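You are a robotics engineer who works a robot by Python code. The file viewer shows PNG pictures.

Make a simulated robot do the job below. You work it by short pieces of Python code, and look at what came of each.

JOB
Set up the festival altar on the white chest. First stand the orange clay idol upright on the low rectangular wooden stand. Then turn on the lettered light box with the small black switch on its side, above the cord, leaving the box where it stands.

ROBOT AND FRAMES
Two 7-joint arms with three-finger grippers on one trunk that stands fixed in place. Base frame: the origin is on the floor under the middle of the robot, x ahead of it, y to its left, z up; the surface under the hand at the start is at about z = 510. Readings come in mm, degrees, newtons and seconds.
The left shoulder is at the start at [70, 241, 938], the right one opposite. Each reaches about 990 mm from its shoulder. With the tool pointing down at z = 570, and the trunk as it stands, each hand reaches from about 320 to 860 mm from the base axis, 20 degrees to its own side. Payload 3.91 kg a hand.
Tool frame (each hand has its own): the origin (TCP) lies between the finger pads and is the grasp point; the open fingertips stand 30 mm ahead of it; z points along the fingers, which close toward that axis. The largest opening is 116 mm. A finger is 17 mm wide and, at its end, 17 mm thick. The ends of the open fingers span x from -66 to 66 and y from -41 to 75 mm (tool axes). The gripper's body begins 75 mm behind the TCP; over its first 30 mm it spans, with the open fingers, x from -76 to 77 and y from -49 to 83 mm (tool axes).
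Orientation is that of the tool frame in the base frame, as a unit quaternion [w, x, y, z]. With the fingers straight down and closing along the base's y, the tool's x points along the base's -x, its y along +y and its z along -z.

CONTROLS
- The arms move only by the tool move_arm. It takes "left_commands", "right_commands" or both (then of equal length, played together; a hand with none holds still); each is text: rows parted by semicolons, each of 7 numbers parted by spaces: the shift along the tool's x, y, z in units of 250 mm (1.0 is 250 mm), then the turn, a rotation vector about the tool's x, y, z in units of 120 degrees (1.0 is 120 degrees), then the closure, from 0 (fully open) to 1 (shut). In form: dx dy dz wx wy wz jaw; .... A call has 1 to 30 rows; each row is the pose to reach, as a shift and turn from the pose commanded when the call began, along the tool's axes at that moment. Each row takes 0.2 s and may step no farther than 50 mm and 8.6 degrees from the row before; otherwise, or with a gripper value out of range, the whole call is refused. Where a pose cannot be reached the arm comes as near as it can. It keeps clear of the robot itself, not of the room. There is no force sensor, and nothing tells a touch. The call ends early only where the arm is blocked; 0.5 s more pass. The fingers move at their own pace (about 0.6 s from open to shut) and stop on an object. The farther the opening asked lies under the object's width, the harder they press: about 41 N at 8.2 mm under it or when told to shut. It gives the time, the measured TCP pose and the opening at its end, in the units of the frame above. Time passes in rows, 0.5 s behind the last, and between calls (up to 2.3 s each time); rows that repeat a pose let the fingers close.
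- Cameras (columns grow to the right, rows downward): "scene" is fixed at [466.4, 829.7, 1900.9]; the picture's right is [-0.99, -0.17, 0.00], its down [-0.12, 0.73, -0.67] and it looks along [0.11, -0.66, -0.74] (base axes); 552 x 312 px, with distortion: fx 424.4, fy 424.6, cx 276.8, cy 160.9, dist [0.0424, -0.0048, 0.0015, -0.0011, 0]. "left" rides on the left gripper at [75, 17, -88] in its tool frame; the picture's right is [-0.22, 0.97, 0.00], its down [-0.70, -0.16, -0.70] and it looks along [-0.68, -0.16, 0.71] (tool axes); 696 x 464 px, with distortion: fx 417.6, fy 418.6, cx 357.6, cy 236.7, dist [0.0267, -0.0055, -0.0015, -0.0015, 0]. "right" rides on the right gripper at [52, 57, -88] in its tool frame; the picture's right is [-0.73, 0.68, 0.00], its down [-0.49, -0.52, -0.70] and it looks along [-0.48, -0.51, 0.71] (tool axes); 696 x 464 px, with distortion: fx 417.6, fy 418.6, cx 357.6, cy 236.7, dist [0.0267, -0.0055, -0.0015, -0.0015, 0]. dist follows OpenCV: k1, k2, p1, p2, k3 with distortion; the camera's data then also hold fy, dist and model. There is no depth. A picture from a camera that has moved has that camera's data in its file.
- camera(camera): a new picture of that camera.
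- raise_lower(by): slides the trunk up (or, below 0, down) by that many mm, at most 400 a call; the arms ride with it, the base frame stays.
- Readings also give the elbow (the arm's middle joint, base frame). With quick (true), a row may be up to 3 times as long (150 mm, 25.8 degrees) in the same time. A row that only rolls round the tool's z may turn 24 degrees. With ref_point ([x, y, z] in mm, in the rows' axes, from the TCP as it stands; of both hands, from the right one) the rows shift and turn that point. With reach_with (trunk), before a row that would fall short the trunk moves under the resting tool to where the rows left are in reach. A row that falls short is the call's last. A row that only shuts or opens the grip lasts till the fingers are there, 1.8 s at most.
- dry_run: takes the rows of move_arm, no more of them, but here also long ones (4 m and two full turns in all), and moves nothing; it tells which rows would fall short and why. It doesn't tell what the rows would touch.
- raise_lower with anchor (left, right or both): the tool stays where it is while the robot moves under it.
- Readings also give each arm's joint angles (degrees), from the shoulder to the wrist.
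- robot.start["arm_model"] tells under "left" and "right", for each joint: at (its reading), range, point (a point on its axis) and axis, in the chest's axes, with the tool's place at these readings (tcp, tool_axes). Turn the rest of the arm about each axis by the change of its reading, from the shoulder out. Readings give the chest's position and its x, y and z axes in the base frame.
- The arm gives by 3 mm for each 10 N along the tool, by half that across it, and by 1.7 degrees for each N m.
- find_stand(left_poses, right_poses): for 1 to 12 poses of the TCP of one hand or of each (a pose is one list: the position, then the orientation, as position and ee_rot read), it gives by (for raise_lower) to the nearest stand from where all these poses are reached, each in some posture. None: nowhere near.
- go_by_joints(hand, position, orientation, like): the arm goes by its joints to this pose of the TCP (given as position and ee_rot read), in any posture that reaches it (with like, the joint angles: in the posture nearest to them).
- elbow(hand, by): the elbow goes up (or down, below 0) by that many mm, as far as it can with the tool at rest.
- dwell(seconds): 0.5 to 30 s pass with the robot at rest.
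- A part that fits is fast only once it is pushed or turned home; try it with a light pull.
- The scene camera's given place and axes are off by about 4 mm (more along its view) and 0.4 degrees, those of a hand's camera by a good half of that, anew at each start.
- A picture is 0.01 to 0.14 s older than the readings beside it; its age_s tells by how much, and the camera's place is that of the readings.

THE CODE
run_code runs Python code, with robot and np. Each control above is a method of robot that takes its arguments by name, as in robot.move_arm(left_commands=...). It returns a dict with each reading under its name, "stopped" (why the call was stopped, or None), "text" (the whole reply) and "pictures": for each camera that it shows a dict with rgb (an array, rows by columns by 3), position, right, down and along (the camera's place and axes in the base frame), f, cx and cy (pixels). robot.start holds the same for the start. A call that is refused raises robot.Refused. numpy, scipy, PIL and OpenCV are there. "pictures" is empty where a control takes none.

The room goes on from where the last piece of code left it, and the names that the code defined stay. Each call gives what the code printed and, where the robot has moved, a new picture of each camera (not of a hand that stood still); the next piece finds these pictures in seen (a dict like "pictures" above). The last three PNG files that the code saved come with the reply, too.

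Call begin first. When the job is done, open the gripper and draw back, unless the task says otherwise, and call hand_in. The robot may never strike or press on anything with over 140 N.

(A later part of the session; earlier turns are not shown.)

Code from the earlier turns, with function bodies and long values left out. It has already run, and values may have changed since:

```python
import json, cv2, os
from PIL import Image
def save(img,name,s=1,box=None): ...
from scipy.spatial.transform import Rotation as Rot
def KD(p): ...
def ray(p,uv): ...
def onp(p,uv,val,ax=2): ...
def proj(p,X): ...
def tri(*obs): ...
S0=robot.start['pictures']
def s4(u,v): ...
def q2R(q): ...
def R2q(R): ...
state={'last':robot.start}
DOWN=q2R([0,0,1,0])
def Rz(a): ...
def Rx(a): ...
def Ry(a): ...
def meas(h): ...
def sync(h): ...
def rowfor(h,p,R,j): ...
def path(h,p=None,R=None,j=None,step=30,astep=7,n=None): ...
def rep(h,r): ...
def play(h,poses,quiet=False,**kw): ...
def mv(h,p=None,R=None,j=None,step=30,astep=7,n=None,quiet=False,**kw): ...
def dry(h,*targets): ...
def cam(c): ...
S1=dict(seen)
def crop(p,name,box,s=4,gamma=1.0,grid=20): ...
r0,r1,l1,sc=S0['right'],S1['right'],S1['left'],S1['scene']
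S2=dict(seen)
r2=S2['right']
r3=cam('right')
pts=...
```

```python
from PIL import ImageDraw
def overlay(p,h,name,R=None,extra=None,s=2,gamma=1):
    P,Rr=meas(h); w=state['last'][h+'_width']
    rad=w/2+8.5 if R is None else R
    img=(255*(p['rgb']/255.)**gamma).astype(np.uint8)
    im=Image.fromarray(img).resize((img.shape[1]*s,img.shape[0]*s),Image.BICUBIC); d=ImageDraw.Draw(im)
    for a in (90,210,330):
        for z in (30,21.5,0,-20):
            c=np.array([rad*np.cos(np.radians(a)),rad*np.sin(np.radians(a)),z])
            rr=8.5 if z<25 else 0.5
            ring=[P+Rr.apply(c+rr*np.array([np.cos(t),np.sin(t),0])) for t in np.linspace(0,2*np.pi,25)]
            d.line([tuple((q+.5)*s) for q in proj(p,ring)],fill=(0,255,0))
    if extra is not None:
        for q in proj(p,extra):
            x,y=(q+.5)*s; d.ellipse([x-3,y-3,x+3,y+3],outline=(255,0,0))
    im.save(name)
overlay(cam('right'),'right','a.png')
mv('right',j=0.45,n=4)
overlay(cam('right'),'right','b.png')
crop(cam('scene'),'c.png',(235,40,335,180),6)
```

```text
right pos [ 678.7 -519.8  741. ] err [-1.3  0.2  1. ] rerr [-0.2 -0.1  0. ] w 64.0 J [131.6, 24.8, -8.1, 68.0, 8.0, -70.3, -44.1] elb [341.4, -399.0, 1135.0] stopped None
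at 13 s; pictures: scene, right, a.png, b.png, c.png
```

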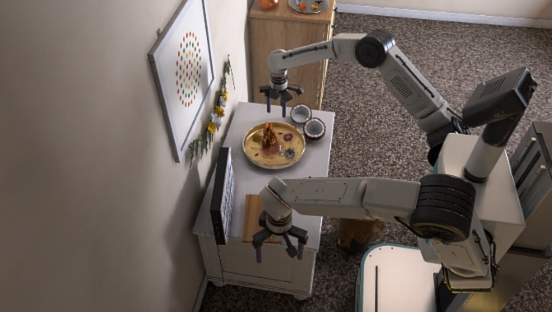

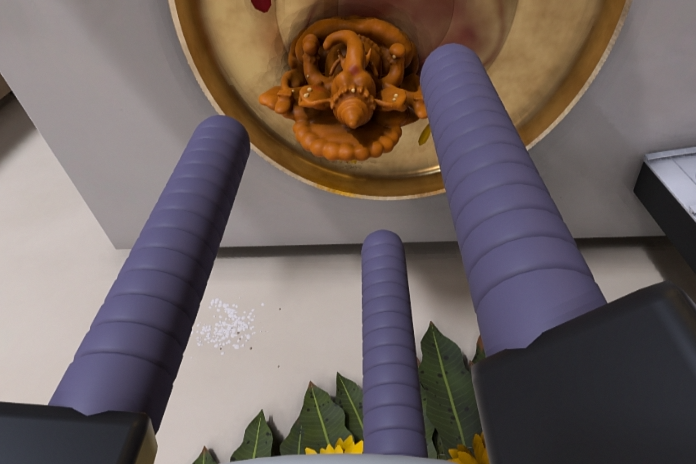

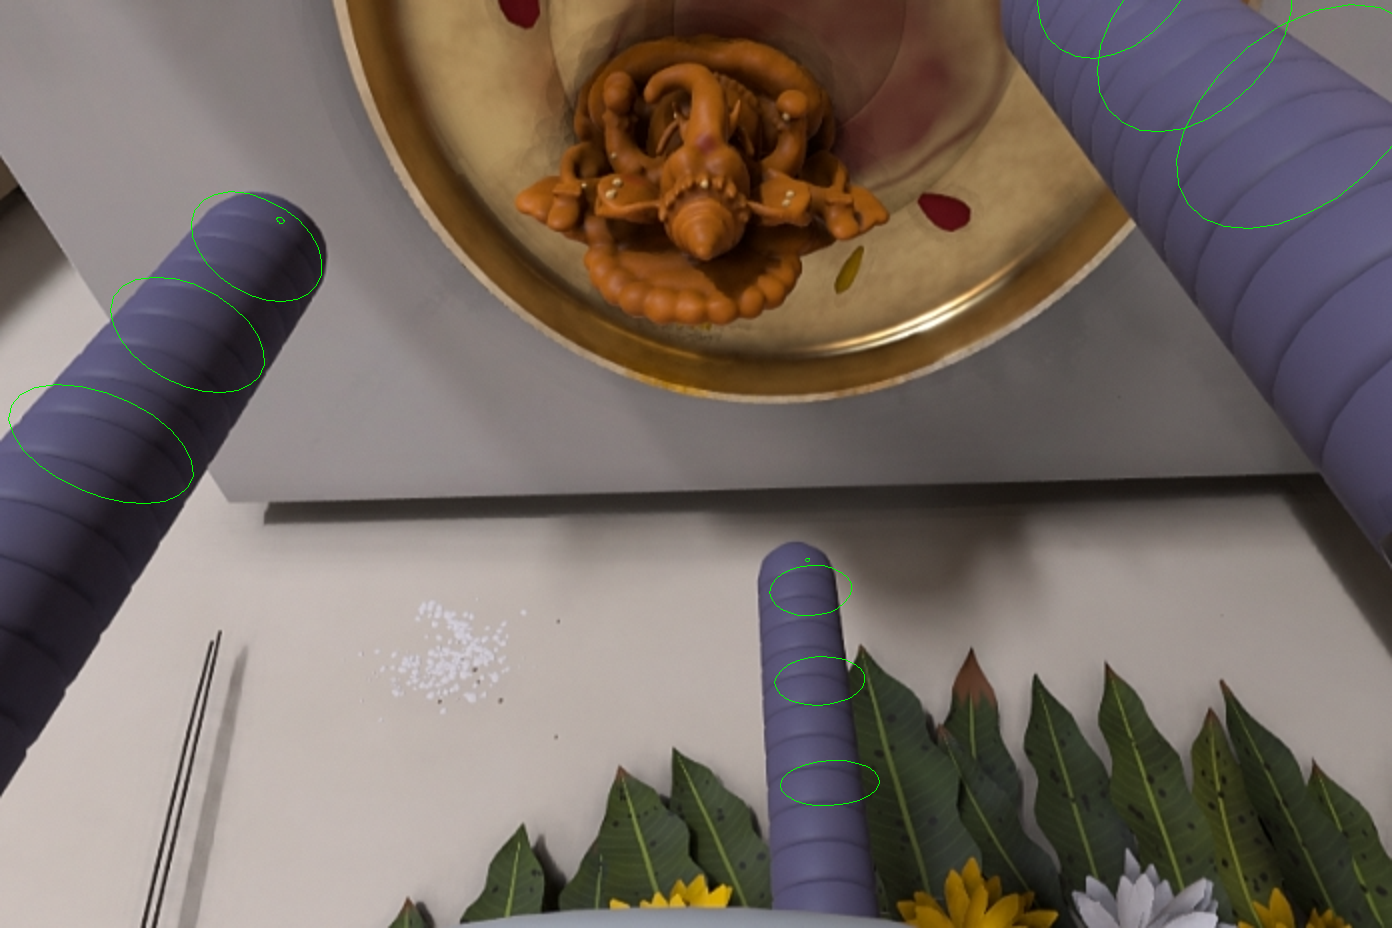

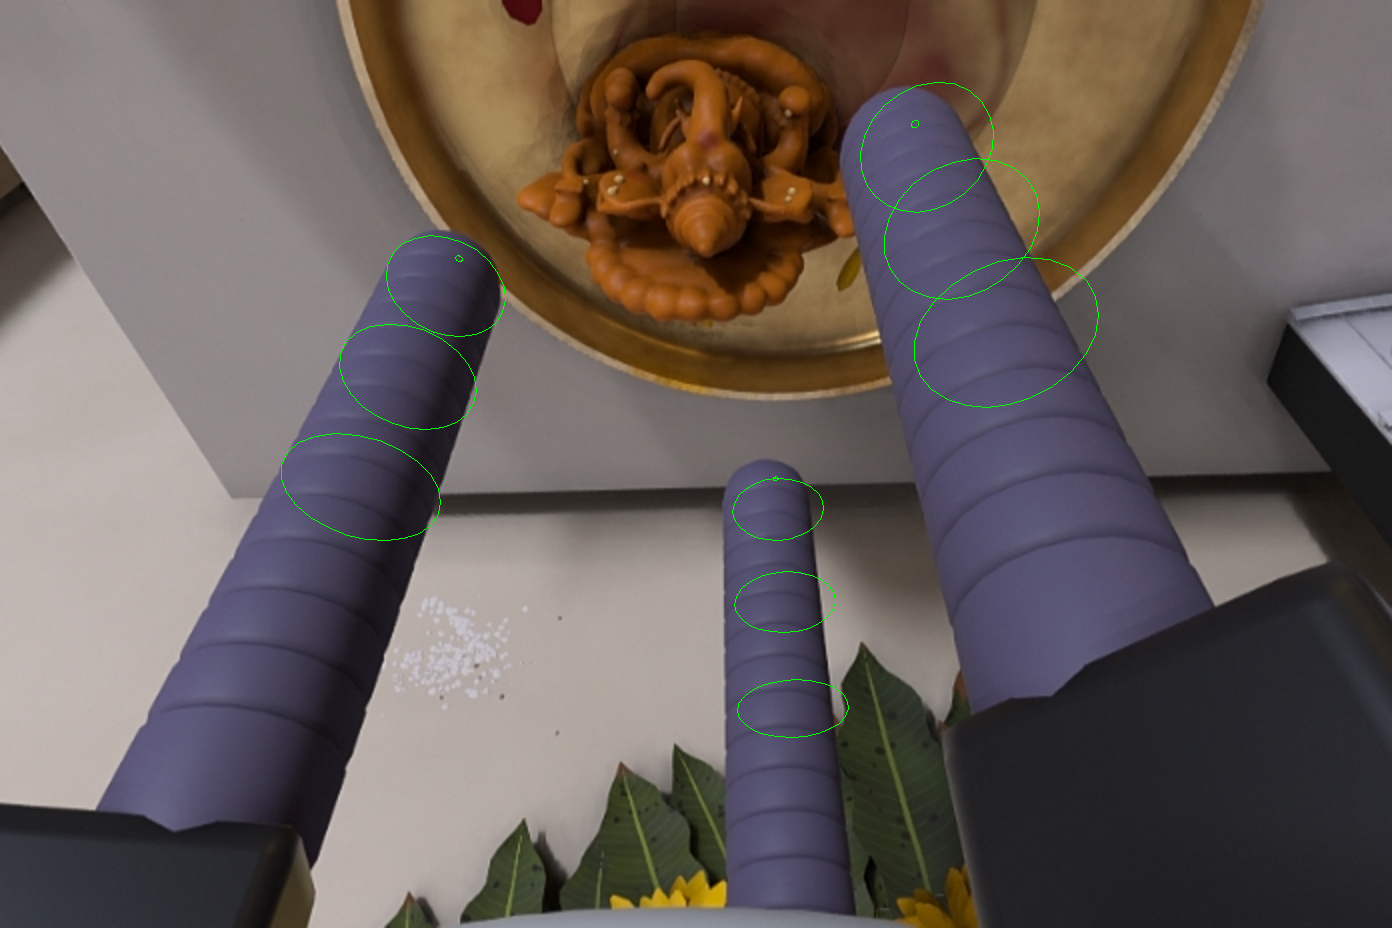

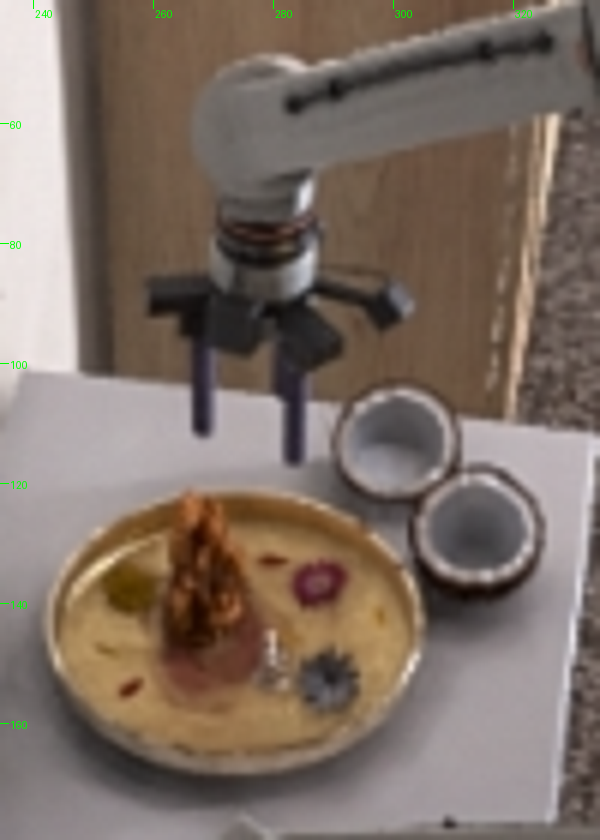

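```python
mv('right',[755,-430,745],Rz(-48)*DOWN,j=0)
r4=cam('right')
crop(r4,'a.png',(220,20,440,240),4,gamma=0.7)
mv('right',[600,-330,790],Rz(10)*DOWN)
mv('right',[540,-130,740],Rz(45)*DOWN)
r5=cam('right')
```

```text
right pos [ 755.1 -428.8  745.1] err [0.1 1.2 0.1] rerr [ 0.2 -0.3  0.2] w 115.7 J [120.6, 8.0, -17.9, 54.2, 35.1, -78.9, 49.3] elb [399.4, -304.0, 1095.2] stopped None
right pos [ 598.4 -328.9  790.7] err [-1.6  1.1  0.7] rerr [-0.  -0.   0.4] w 115.7 J [150.4, 3.7, -9.1, 100.0, 17.4, -58.4, -5.5] elb [281.5, -270.9, 1243.7] stopped None
right pos [ 539.6 -128.2  740.5] err [-0.4  1.8  0.5] rerr [-0.2  0.2  0.4] w 115.7 J [152.0, -6.1, 12.2, 111.8, 11.1, -45.9, -19.1] elb [270.1, -194.0, 1249.7] stopped None
at 21 s; pictures: scene, right, a.png
```

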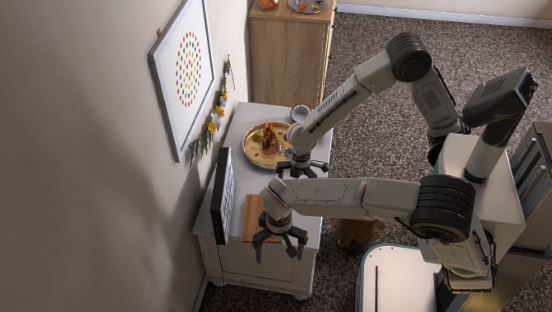

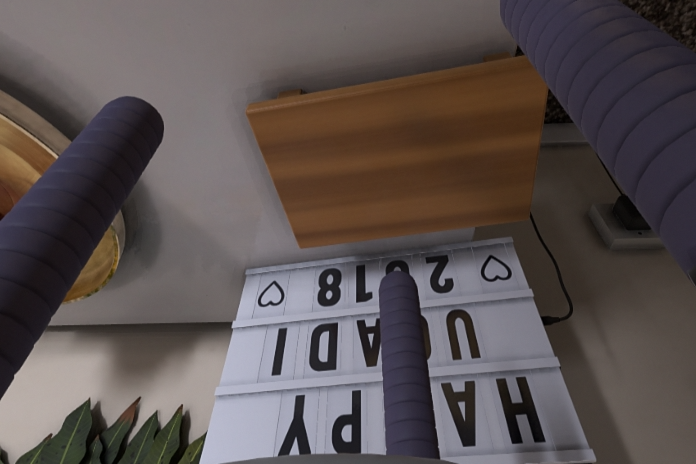

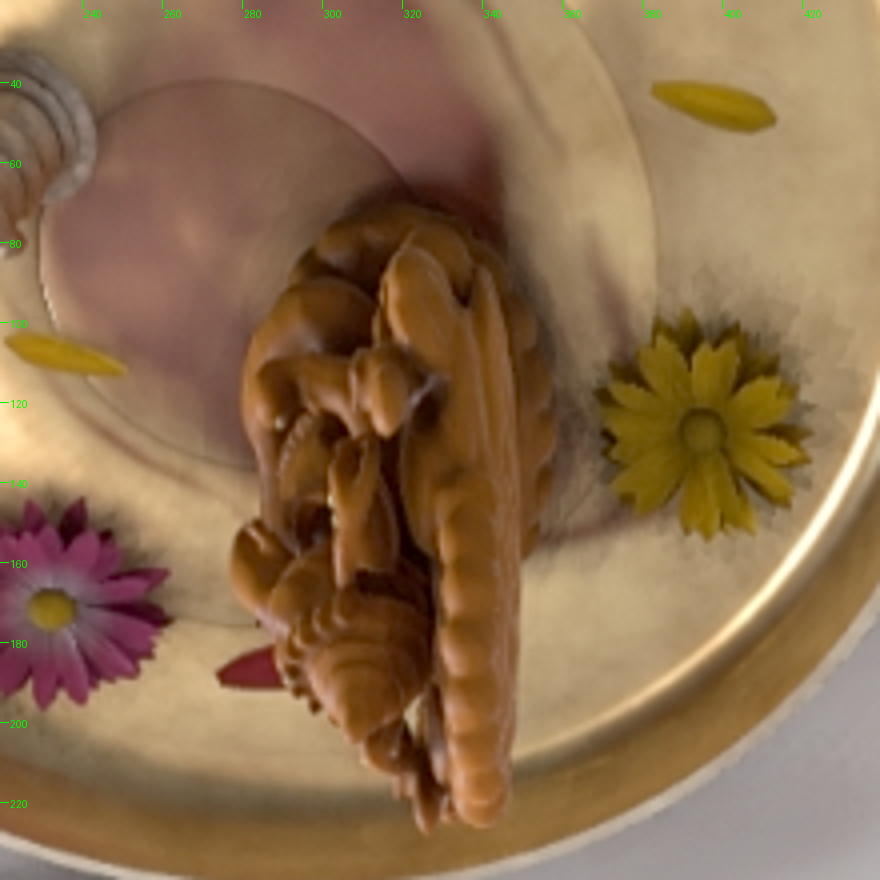

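```python
mv('right',[650,-120,740],Rz(45)*DOWN)
r6=cam('right')
mv('right',[520,-180,700],Rz(55)*DOWN)
r7=cam('right')
crop(r5,'a.png',(220,30,580,280),3,gamma=0.8)
crop(r6,'b.png',(160,0,620,260),3,gamma=0.8)
crop(r7,'c.png',(200,60,600,330),3,gamma=0.8)
```

```text
right pos [ 647.2 -119.   741.8] err [-2.8  1.   1.8] rerr [-0.   0.4  0.3] w 115.7 J [139.1, -6.6, 10.4, 88.7, 13.2, -58.5, -15.9] elb [335.9, -193.5, 1194.5] stopped None
right pos [ 520.1 -177.7  700.1] err [0.1 2.3 0.1] rerr [ 0.3  0.  -0.1] w 115.7 J [149.4, -0.3, 8.9, 117.7, 1.4, -36.9, -30.7] elb [286.9, -233.9, 1241.3] stopped None
at 24 s; pictures: scene, right, a.png, b.png, c.png
```

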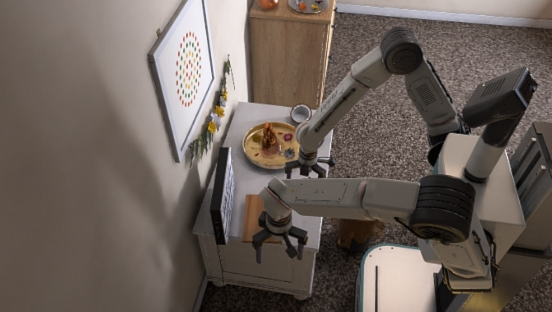

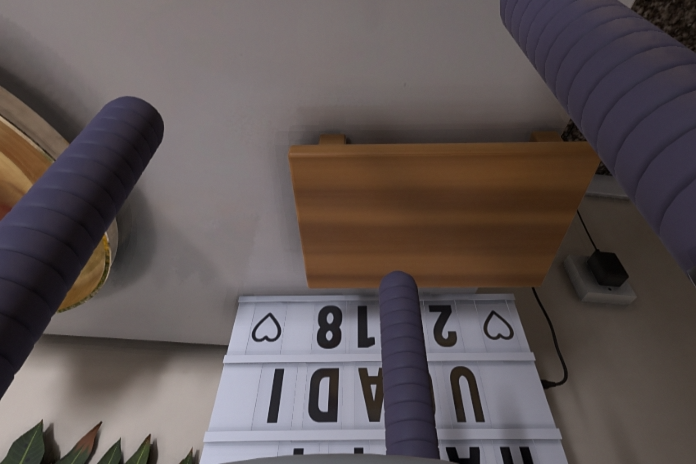

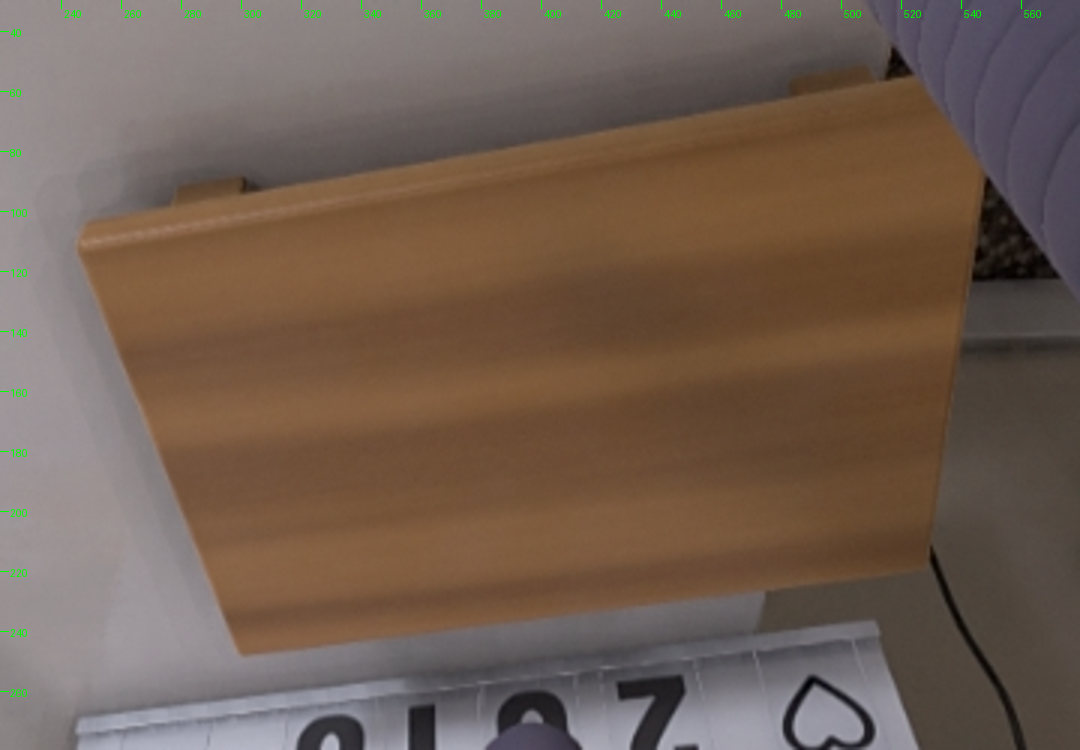

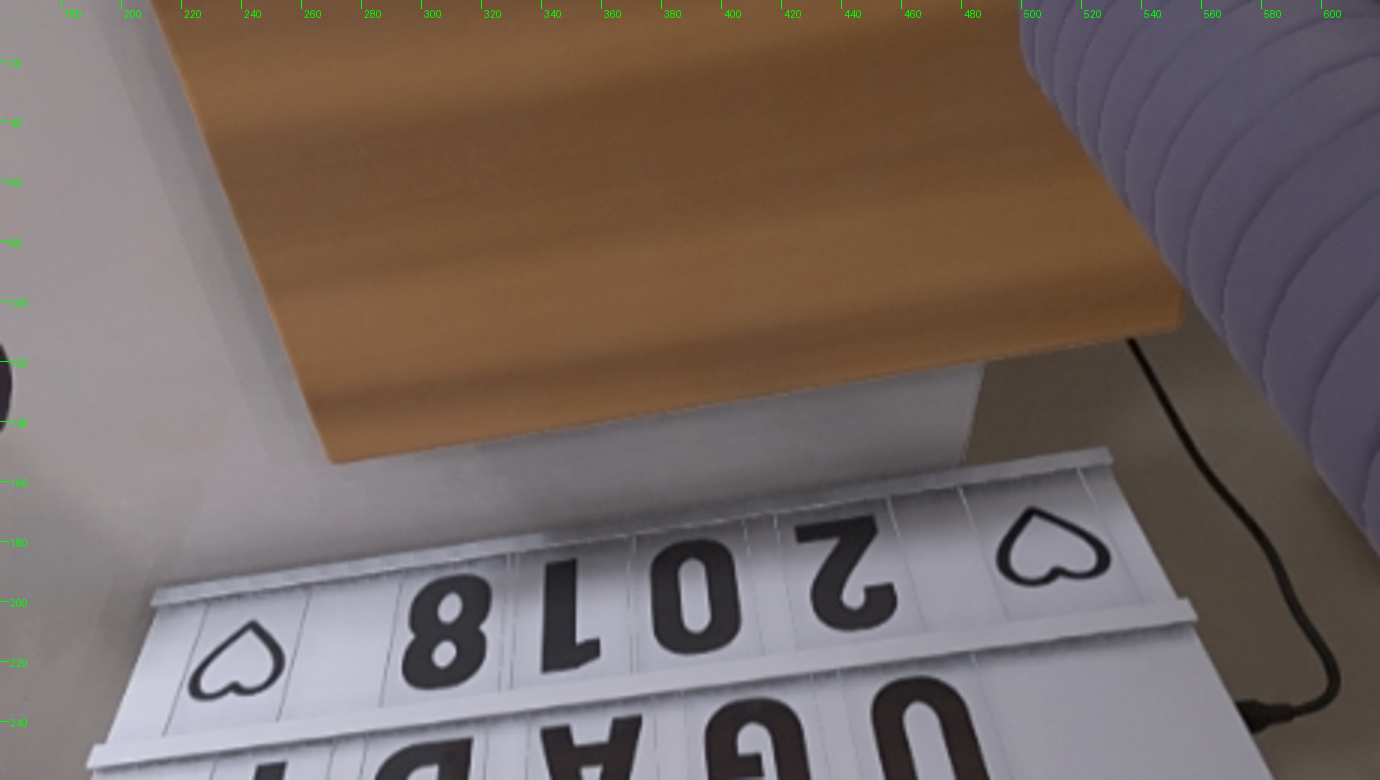

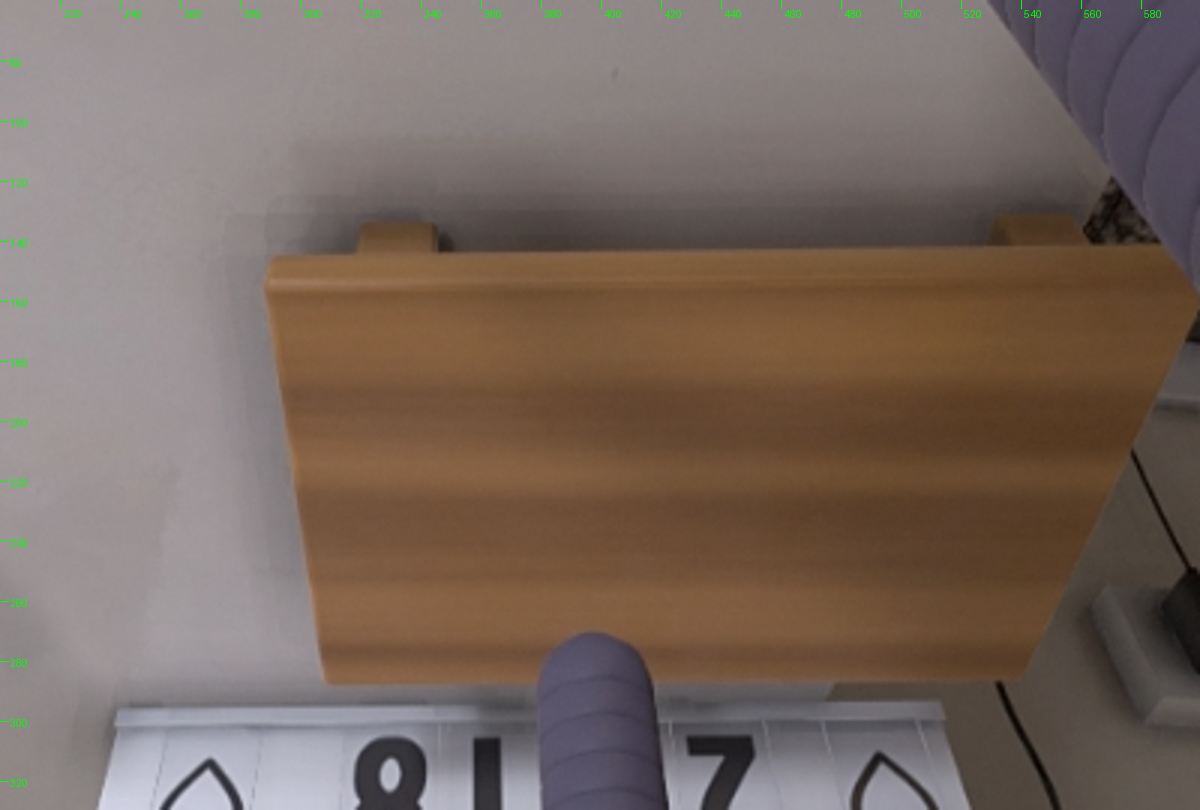

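```python
from scipy.optimize import least_squares
def px(x,y,org,s): return (org[0]+x/s-.5,org[1]+y/s-.5)
A=lambda x,y:px(x,y,(220,30),3); B=lambda x,y:px(x,y,(160,0),3); C=lambda x,y:px(x,y,(200,60),3)
F=lambda x,y:px(x,y,(220,20),4)
pts.pop('trunktip');pts.pop('tip-y');pts.pop('halo top');pts.pop('halo+y')
pts['crown'].append((r4,F(355,735))); pts['knob+y'].append((r4,F(388,415)));pts['pink'].append((r4,F(50,610)));pts['yel petal'].append((r4,F(714,107)))
pts['yflower']=[(r2,px(814,408,(290,85),5)),(r4,F(703,430))]
pts['yel2']=[(r2,px(82,230,(290,85),5)),(r4,F(65,355)),(r1,px(546,112,(270,90),5)),(r0,(408,214))]
pts['st back -y']=[(r5,A(241,655)),(r6,B(332,464)),(r7,C(326,684))]
pts['st back +y']=[(r5,A(928,567)),(r6,B(1181,327)),(r7,C(1026,679))]
pts['st front -y']=[(r5,A(80,249)),(r7,C(266,289))]
pts['foot -y']=[(r5,A(244,178)),(r7,C(434,224))]
pts['box bot -y']=[(r5,A(78,718)),(r6,B(153,591)),(r7,C(116,709))]
pts['box bot +y']=[(r5,A(876,621)),(r6,B(1106,448)),(r7,C(942,701))]
pts['heart+y']=[(r5,A(815,677)),(r6,B(1033,508)),(r7,C(879,754))]
pts['heart-y']=[(r6,B(253,622)),(r7,C(210,760))]
def corr(p,c):
    M=np.stack([p['right'],p['down'],p['along']],1)
    M2=M@Rot.from_rotvec(np.radians(c[3:])).as_matrix()
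    q=dict(p); q['position']=np.array(p['position'])+M@c[:3]; q['right'],q['down'],q['along']=M2.T
    return q
def ba(pts,extra=None):
    names=list(pts); X0=np.concatenate([tri(*pts[k])[0] for k in names])
    def f(x):
        c=x[:6]; out=[c[:3]/2.5,c[3:]/0.3]
        for i,k in enumerate(names):
            for p,uv in pts[k]: out.append((proj(corr(p,c),x[6+3*i:9+3*i])[0]-uv)/1.0)
        if extra: out.append(extra(c))
        return np.concatenate(out)
    s=least_squares(f,np.r_[np.zeros(6),X0],loss='soft_l1')
    print('corr',np.round(s.x[:6],2).tolist(),'rms',np.sqrt(np.mean(s.fun[6:]**2)))
    return s.x[:6],{k:s.x[6+3*i:9+3*i] for i,k in enumerate(names)}
cR,X=ba(pts)
for k in X: print(k,X[k],tri(*[(corr(p,cR),uv) for p,uv in pts[k]])[1])
c4=corr(r4,cR)
print('back', [onp(c4,F(518,620),z) for z in (560,590,620)], onp(c4,F(556,420),525))
```

```text
corr [1.79, -1.67, -1.75, 0.51, 0.01, 0.23] rms 0.5386982969646887
crown [ 717.4 -522.2  617.4] [1.8, 0.9, 0.3, 0.9, 0.6]
tip+y [ 729.7 -463.6  573.4] [0.4, 0.6, 0.3, 0.6]
hand+y [ 701.7 -493.5  553. ] [0.8, 0.7, 0.6, 0.5]
hand-y [ 695.4 -548.6  551.4] [0.4, 0.4, 0.4]
knob+y [ 726.3 -479.9  587.5] [0.9, 0.2, 0.8, 1.6]
knob-y [ 719.8 -565.8  588. ] [0.4, 0.6, 0.5]
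tilak [ 698.9 -520.7  586.8] [0.3, 0.6, 0.4]
pink [ 635.1 -556.5  521.8] [0.2, 0.6, 0.8, 0.5]
red1 [ 760.4 -428.5  513.5] [0.4, 0.4, 0.5, 0.5]
red2 [ 675.9 -581.8  514.9] [0.1, 0.2, 0.2]
yel petal [ 785.6 -465.2  512.6] [0.6, 0.6, 0.7, 0.7]
silver [ 659.6 -457.4  560.6] [0.4, 0.6, 0.4]
yflower [ 782.4 -530.3  513.7] [0.1, 0.1]
yel2 [ 653.2 -501.   515. ] [0.7, 0.6, 0.6, 0.4]
st back -y [ 752.5 -191.1  535.9] [0.5, 0.3, 0.3]
st back +y [719.8  25.8 537.7] [0.6, 0.2, 0.5]
st front -y [ 608.8 -213.   534.8] [0.2, 0.2]
foot -y [ 606.1 -174.3  501.8] [0.6, 0.6]
box bot -y [ 820.9 -267.3  500.6] [0.6, 0.4, 0.3]
box bot +y [776.8  32.3 501.4] [1.0, 0.4, 0.7]
heart+y [783.2   6.5 522.3] [0.9, 0.9, 0.8]
heart-y [ 818.2 -230.1  521.3] [0.1, 0.1]
back [array([ 742.1, -542.3,  560. ]), array([ 744.6, -521.2,  590. ]), array([ 747. , -500.1,  620. ])] [ 752.1 -518.9  525. ]
at 24 s; pictures: none, as the robot has not moved
```

```python
def finger_edges(p,name=None):
    img=cv2.GaussianBlur(p['rgb'].astype(np.float32),(0,0),1.0)
    sc_=(img[...,2]-img[...,1])/(img.sum(2)+20)
    m=((sc_>0.04)&(img[...,2]>img[...,0]-0)).astype(np.uint8)
    m=cv2.morphologyEx(m,cv2.MORPH_OPEN,np.ones((5,5),np.uint8))
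    if name: Image.fromarray(m*255).save(name)
    return m
# hand-read silhouette points (2x overlay pictures, open and 64 mm)
E_open=[(760,580),(762,650),(767,750),(793,542),(770,553),(820,552),(833,580),(845,660),(858,750),(326,250),(300,208),(255,192),(215,206),(150,282),(100,340),(318,290),(250,402),(200,482),(1002,30),(1015,65),(1100,178)]
E_64=[(723,500),(724,600),(725,700),(766,459),(735,472),(797,472),(809,500),(820,600),(829,700),(440,229),(405,245),(480,245),(499,285),(470,400),(440,497),(360,320),(300,430),(900,86),(860,108),(840,160),(865,275),(890,380),(955,110),(1000,195),(1050,290)]
def capsule_res(c,camtool,E,w,s=2,rad=8.5):
    p=corr(camtool,c); out=[]
    for uv in E:
        o,d=ray(p,(uv[0]/s-.5,uv[1]/s-.5)); best=[]
        for a in (90,210,330):
            R=w/2+8.5; base=np.array([R*np.cos(np.radians(a)),R*np.sin(np.radians(a)),0])
            zs=np.linspace(-60,21.5,164); P=base+np.outer(zs,[0,0,1])-o
            best.append(np.min(np.linalg.norm(P-np.outer(P@d,d),axis=1))-rad)
        out.append(min(best))
    return np.array(out)
def camtool(p,P,R):
    q=dict(p); q['position']=R.inv().apply(p['position']-P)
    for k in('right','down','along'): q[k]=R.inv().apply(p[k])
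    return q
ctR=camtool(r7,*meas('right'))
print(ctR['position'])
ex=lambda c: np.r_[capsule_res(c,ctR,E_open,116.0),capsule_res(c,ctR,E_64,64.0)]/0.3
cR,X=ba(pts,ex)
print(ex(cR)*0.3)
for k in X: print(k,X[k],tri(*[(corr(p,cR),uv) for p,uv in pts[k]])[1])
c4=corr(r4,cR)
print('back', [onp(c4,F(518,620),z) for z in (560,590,620)], onp(c4,F(556,420),520))
```

```text
[ 54.   58.3 -87.2]
corr [2.11, 3.33, -2.79, 0.33, 0.07, 0.24] rms 0.8555891646895366
[-0.5 -0.2 -0.3  0.3  0.1 -0.3 -0.8 -0.5 -0.2 -0.4 -0.1  0.1  0.1 -0.3
 -0.5 -0.3 -0.  -0.  -0.3  0.2 -0.   0.  -0.1 -0.1  0.   0.1 -0.1 -0.2
 -0.2 -0.6  0.3 -0.1 -0.  -0.7 -0.1  0.1  0.1  0.1  0.3  0.  -0.3 -0.2
 -0.2  0.3  0.3  0.3]
crown [ 718.2 -521.8  626. ] [2.4, 1.1, 0.6, 1.5, 1.3]
tip+y [ 729.8 -464.3  582.8] [0.4, 1.0, 0.5, 1.4]
hand+y [ 702.7 -493.6  562.7] [0.9, 0.2, 0.9, 1.2]
hand-y [ 696.6 -547.4  561.8] [0.9, 0.6, 0.5]
knob+y [ 726.6 -480.2  597.2] [1.7, 0.6, 0.6, 2.5]
knob-y [ 720.5 -564.3  597.6] [0.8, 0.7, 0.2]
tilak [ 699.9 -520.2  596.1] [0.4, 0.6, 1.0]
pink [ 636.9 -556.2  531.1] [0.8, 0.9, 0.5, 1.5]
red1 [ 760.1 -429.7  524.4] [0.7, 0.7, 0.3, 0.9]
red2 [ 676.7 -580.5  525.2] [0.6, 0.5, 0.4]
yel petal [ 785.  -466.   523.7] [0.6, 1.0, 0.6, 1.4]
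silver [ 660.7 -458.1  570. ] [0.9, 0.8, 0.3]
yflower [ 782.7 -532.8  520.9] [0.0, 0.0]
yel2 [ 654.6 -501.8  524.7] [0.8, 1.5, 1.4, 1.1]
st back -y [ 755.6 -190.1  541.7] [0.6, 0.2, 0.5]
st back +y [722.8  26.1 543.6] [0.7, 0.1, 0.8]
st front -y [ 611.8 -211.9  540.7] [0.4, 0.4]
foot -y [ 608.9 -173.3  508.3] [0.8, 0.8]
box bot -y [ 824.  -266.   506.5] [0.5, 0.4, 0.5]
box bot +y [779.5  32.5 507.9] [1.1, 0.1, 1.0]
heart+y [786.    6.9 528.6] [0.9, 0.6, 0.6]
heart-y [ 821.2 -228.9  527.3] [0.1, 0.1]
back [array([ 742.1, -549.5,  560. ]), array([ 744.5, -528.3,  590. ]), array([ 746.9, -507. ,  620. ])] [ 752.  -528.1  520. ]
at 24 s; pictures: none, as the robot has not moved
```

```python
def nominal(pos,along,p):
    q=dict(p); q['position']=np.array(pos,float)
    a=np.array(along,float); a/=np.linalg.norm(a)
    rr=np.cross(a,[0,0,1.]); rr/=np.linalg.norm(rr)
    q['along']=a; q['right']=rr; q['down']=np.cross(a,rr); return q
c0=camtool(r0,np.array(robot.start['right_position']),q2R(robot.start['right_ee_rot']))
for q in (c0,ctR): print(q['position'],[np.round(q[k],4).tolist() for k in('right','down','along')])
ctN=nominal([52,57,-88],(c0['along']+ctR['along'])/2,r7); print([np.round(ctN[k],4).tolist() for k in('right','down','along')])
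ex=lambda c: np.r_[capsule_res(c,ctN,E_open,116.0),capsule_res(c,ctN,E_64,64.0)]/0.3
cR,X=ba(pts,ex)
for k in X: print(k,X[k])
c4=corr(r4,cR)
print('back', [onp(c4,F(518,620),z) for z in (560,590,620)], onp(c4,F(556,420),520))
mv('right',[560,-250,760],Rz(40)*DOWN)
mv('right',[710,-521,720],Rz(27)*DOWN,j=0.2)
r8=cam('right')
```

```text
[ 53.8  56.4 -86.2] [[-0.7312, 0.6821, -0.0009], [-0.4865, -0.5225, -0.7001], [-0.4781, -0.5115, 0.714]]
[ 54.   58.3 -87.2] [[-0.732, 0.6813, 0.0034], [-0.4874, -0.5201, -0.7013], [-0.476, -0.5152, 0.7128]]
[[-0.7326, 0.6807, 0.0], [-0.4856, -0.5226, -0.7008], [-0.477, -0.5133, 0.7134]]
corr [1.1, 1.49, -3.8, 0.39, 0.14, 0.22] rms 0.6841052298923571
crown [ 717.6 -522.2  622.8]
tip+y [ 729.8 -463.9  579.2]
hand+y [ 702.  -493.6  559. ]
hand-y [ 695.9 -548.4  557.4]
knob+y [ 726.3 -480.2  593.2]
knob-y [ 720.  -565.5  593.7]
tilak [ 699.3 -520.8  592.4]
pink [ 635.8 -556.4  527.7]
red1 [ 760.2 -428.9  520.1]
red2 [ 676.3 -581.3  521.2]
yel petal [ 785.3 -465.5  519.2]
silver [ 659.8 -457.7  566.5]
yflower [ 782.4 -531.   519. ]
yel2 [ 653.7 -501.3  521.1]
st back -y [ 753.6 -190.7  540.5]
st back +y [720.6  25.7 542.6]
st front -y [ 610.2 -212.8  539. ]
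foot -y [ 607.3 -174.1  506.3]
box bot -y [ 822.2 -266.6  505.2]
box bot +y [777.4  32.3 506.6]
heart+y [783.9   6.6 527.4]
heart-y [ 819.3 -229.5  526. ]
back [array([ 741.8, -546.6,  560. ]), array([ 744.1, -525.4,  590. ]), array([ 746.5, -504.2,  620. ])] [ 751.7 -525.3  520. ]
right pos [ 558.2 -248.6  760.9] err [-1.8  1.4  0.9] rerr [-0.1 -0.   0.2] w 115.7 J [152.9, 3.7, 1.2, 110.3, 7.3, -49.5, -23.7] elb [267.7, -263.1, 1254.6] stopped None
right pos [ 708.8 -519.9  721.1] err [-1.2  1.1  1.1] rerr [ 0.2  0.2 -0. ] w 92.4 J [124.0, 23.5, -7.2, 58.5, 13.2, -73.8, -26.6] elb [369.5, -393.9, 1098.6] stopped None
at 28 s; pictures: scene, right
```

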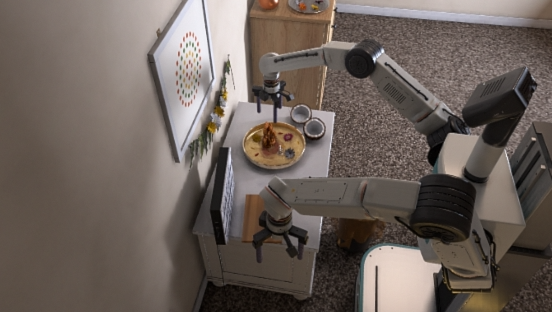

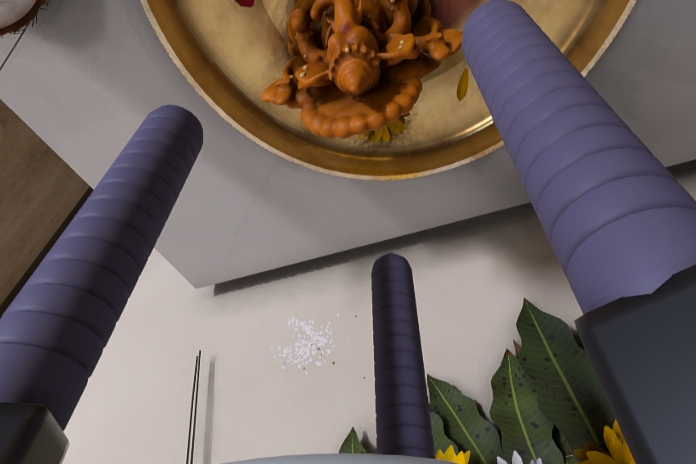

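```python
mv('right',[709.5,-522,640],Rz(26)*DOWN,step=20)
r9=cam('right')
overlay(corr(r9,cR),'right','a.png',extra=[X[k] for k in('crown','tip+y','hand+y','hand-y','knob+y','knob-y','tilak','silver')])
crop(cam('scene'),'c.png',(235,80,335,180),8)
```

```text
right pos [ 710.7 -520.9  640. ] err [1.2 1.1 0. ] rerr [-0.2 -0.2  0.1] w 92.4 J [116.3, 24.0, -5.9, 57.7, 11.9, -65.7, -29.1] elb [387.9, -394.6, 1058.7] stopped None
at 29 s; pictures: scene, right, a.png, c.png
```

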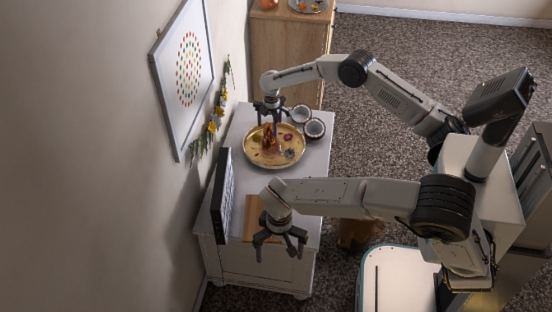

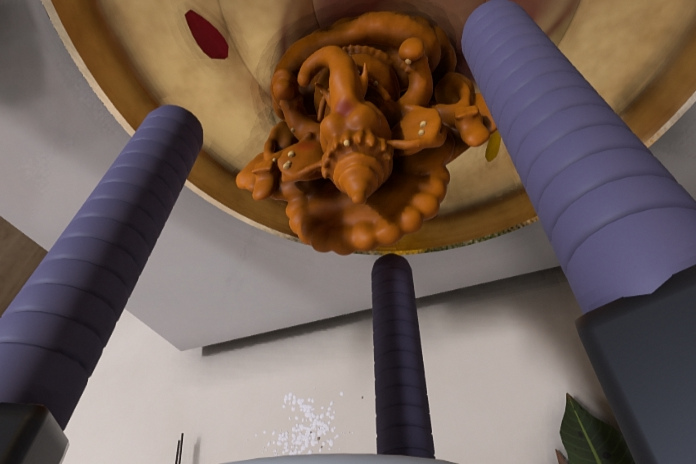

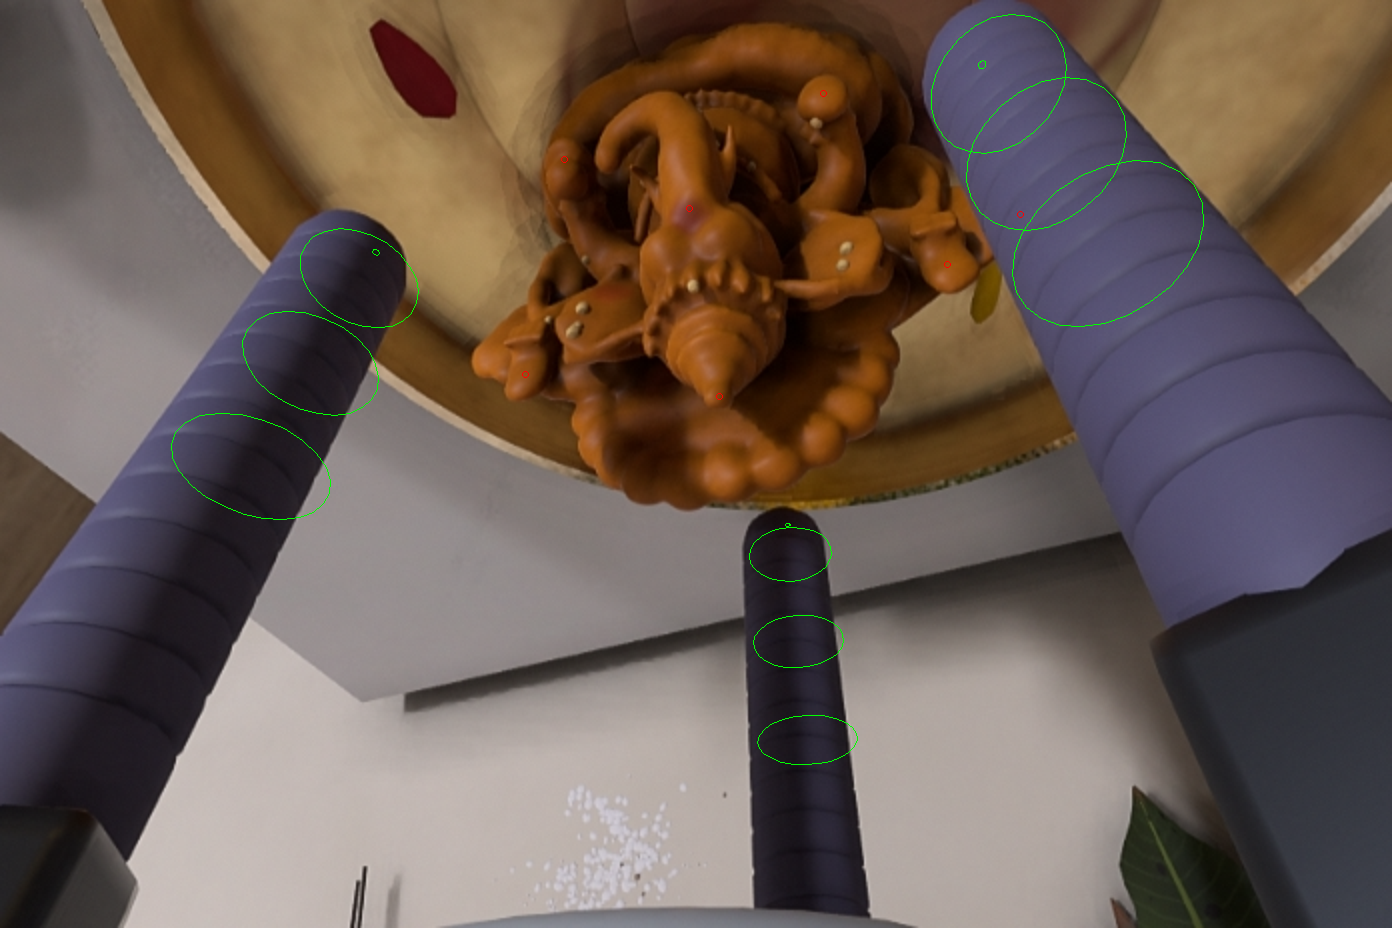

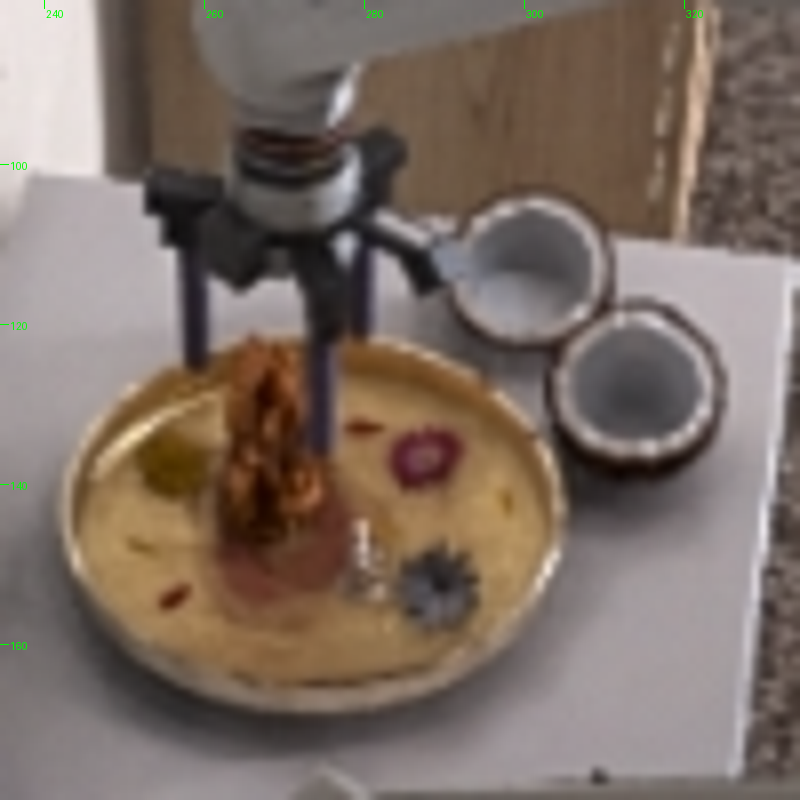

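```python
mv('right',[709.5,-522,566],Rz(26)*DOWN,step=10)
r10=cam('right')
overlay(corr(r10,cR),'right','a.png',extra=[X[k] for k in('crown','tip+y','hand+y','hand-y','knob+y','knob-y','tilak','silver')],gamma=0.8)
crop(cam('scene'),'c.png',(235,80,335,180),8)
crop(cam('left'),'b.png',(130,290,300,464),5)
```

```text
right pos [ 708.  -520.5  566.6] err [-1.5  1.5  0.6] rerr [-0.2 -0.2  0.1] w 92.4 J [107.5, 24.5, -3.7, 53.6, 11.7, -60.8, -31.4] elb [401.8, -395.4, 1009.4] stopped None
at 32 s; pictures: scene, right, a.png, c.png, b.png
```

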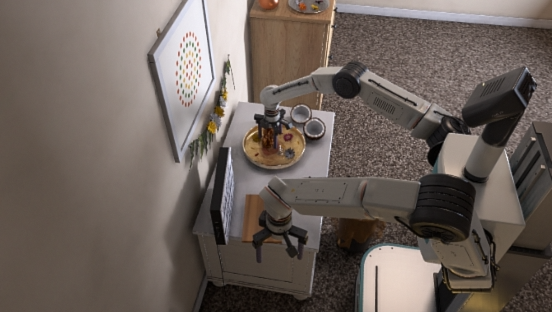

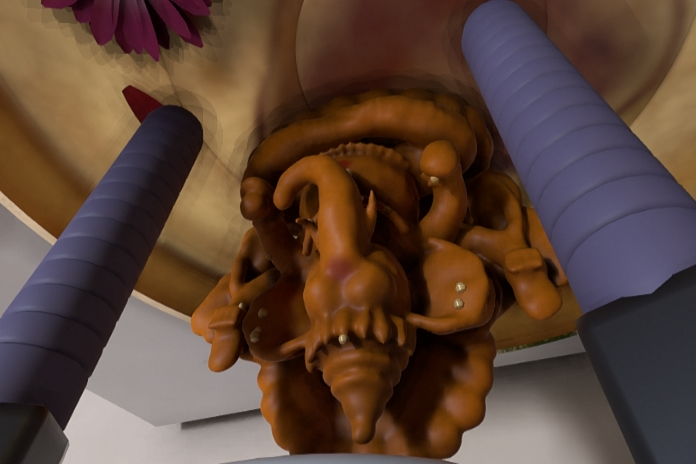

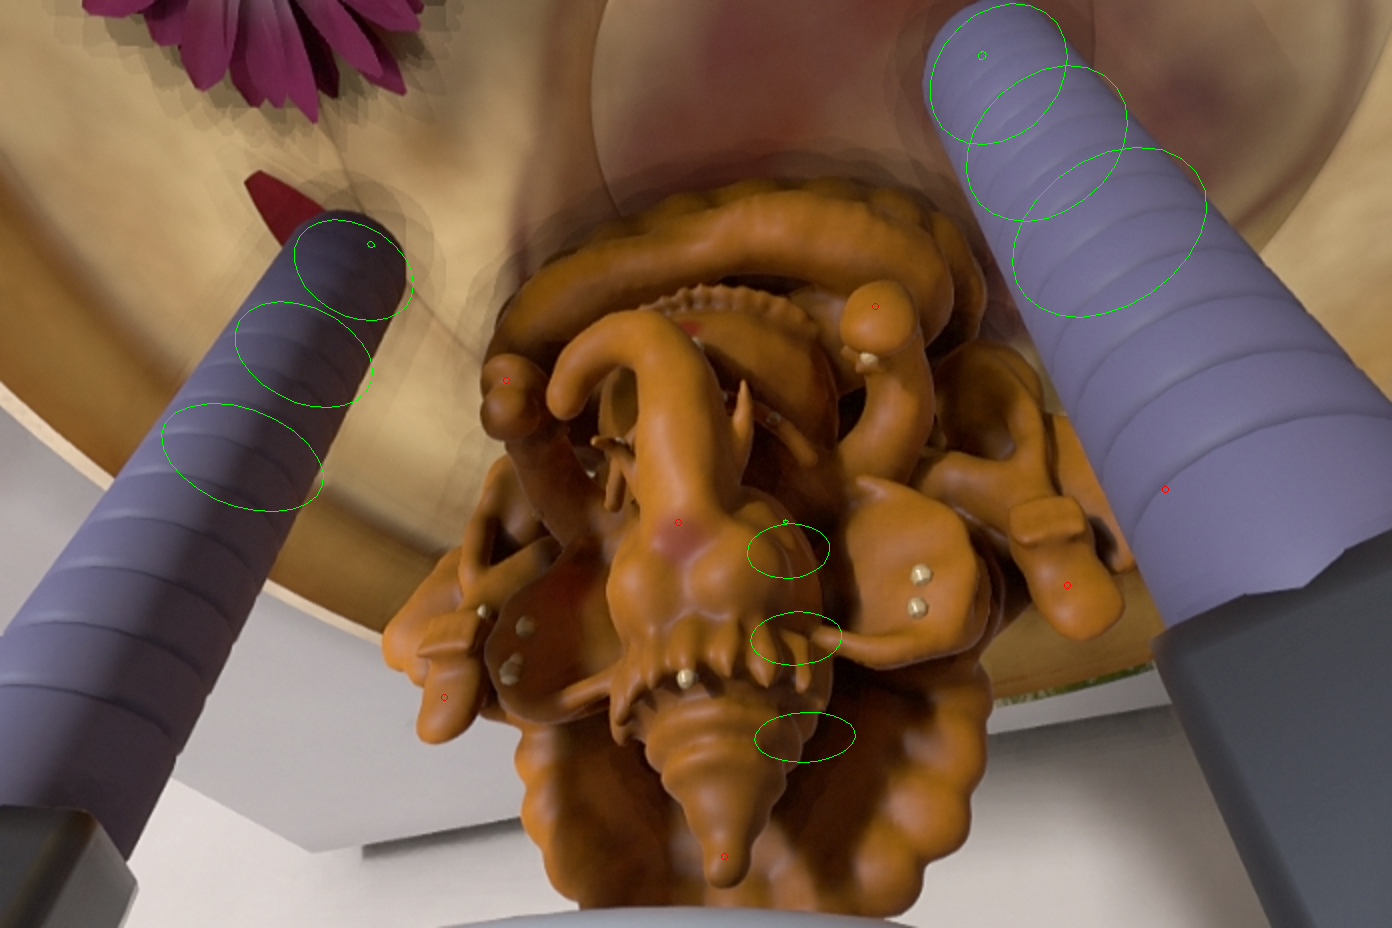

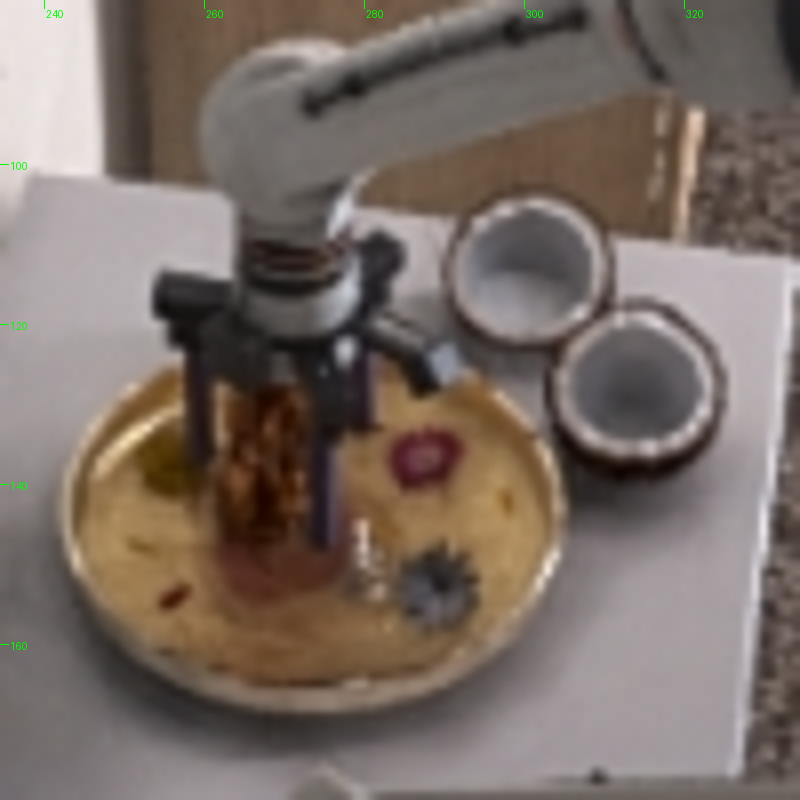

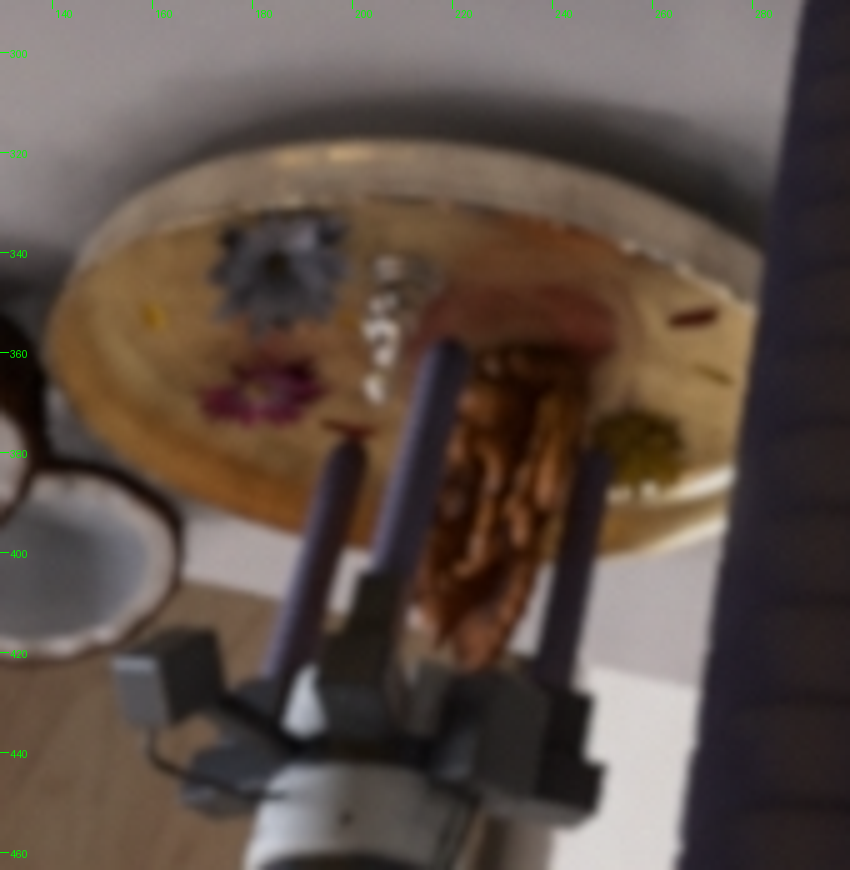

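```python
ct=corr(ctN,cR)
def zon(uv,a,w):
    o,d=ray(ct,uv); R=w/2+8.5; c=np.array([R*np.cos(np.radians(a)),R*np.sin(np.radians(a))])
    ts=np.linspace(10,200,2000); P=o+np.outer(ts,d); r=np.linalg.norm(P[:,:2]-c,axis=1)
    i=np.argmax(r<8.6) if (r<8.6).any() else np.argmin(r)
    return P[i],r[i]
print(zon((635,294),90,92.4),zon((20,402),330,92.4),zon((520,348),90,64),zon((85,412),330,64))
for uv in [(576,320),(580,330)]: print('carrier corner',[onp(ct,uv,z) for z in(-50,-55,-60)])
pts2={'halo bead':[(corr(r9,cR),(690/2,490/2)),(corr(r3,cR),(336,153)),(corr(r1,cR),(343,263))]}
print(tri(*pts2['halo bead']))
```

```text
(array([  8.5,  53.3, -65.2]), np.float64(8.572424685285007)) (array([ 47.1, -18.8, -63.7]), np.float64(8.520978791812015)) (array([  8.5,  40. , -65.6]), np.float64(8.54791237270233)) (array([ 39.6, -13. , -65. ]), np.float64(8.554465901582843))
carrier corner [array([-16.6,  40.2, -50. ]), array([ -8.4,  42.4, -55. ]), array([ -0.1,  44.7, -60. ])]
carrier corner [array([-20. ,  39.2, -50. ]), array([-11.4,  41.6, -55. ]), array([ -2.7,  43.9, -60. ])]
(array([ 733.4, -533.4,  623.5]), [2.0, 1.3, 2.0])
at 32 s; pictures: none, as the robot has not moved
```

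```python
def J(w): return 1-w/116.0
mv('right',[709.5,-522,572],step=10)
for w in (82,76,70,66):
    mv('right',j=J(w),n=1)
r11=cam('right')
```

```text
right pos [ 707.8 -522.4  571.5] err [-1.7 -0.4 -0.5] rerr [-0.2 -0.2  0.1] w 92.4 J [108.1, 24.5, -3.8, 53.8, 11.7, -61.3, -31.2] elb [401.1, -393.8, 1012.0] stopped None
right pos [ 707.6 -522.5  571.3] err [-1.9 -0.5 -0.7] rerr [-0.1 -0.1  0.1] w 81.2 J [108.0, 24.5, -3.7, 53.7, 11.7, -61.4, -31.2] elb [399.1, -397.7, 1010.0] stopped None
right pos [ 707.4 -522.3  571.7] err [-2.1 -0.3 -0.3] rerr [0.  0.  0.1] w 75.7 J [108.1, 24.5, -3.7, 53.7, 11.8, -61.6, -31.2] elb [398.3, -396.1, 1010.6] stopped None
right pos [ 708.1 -521.   572.3] err [-1.4  1.   0.3] rerr [-0.   0.1  0.1] w 69.6 J [108.1, 24.5, -3.7, 53.6, 11.8, -61.7, -31.1] elb [398.3, -396.1, 1010.6] stopped None
right pos [ 709.5 -522.6  572.8] err [ 0.  -0.6  0.8] rerr [0.  0.  0.1] w 66.0 J [107.8, 24.6, -3.6, 53.3, 11.9, -61.9, -31.1] elb [398.1, -395.6, 1011.5] stopped None
at 35 s; pictures: scene, right
```

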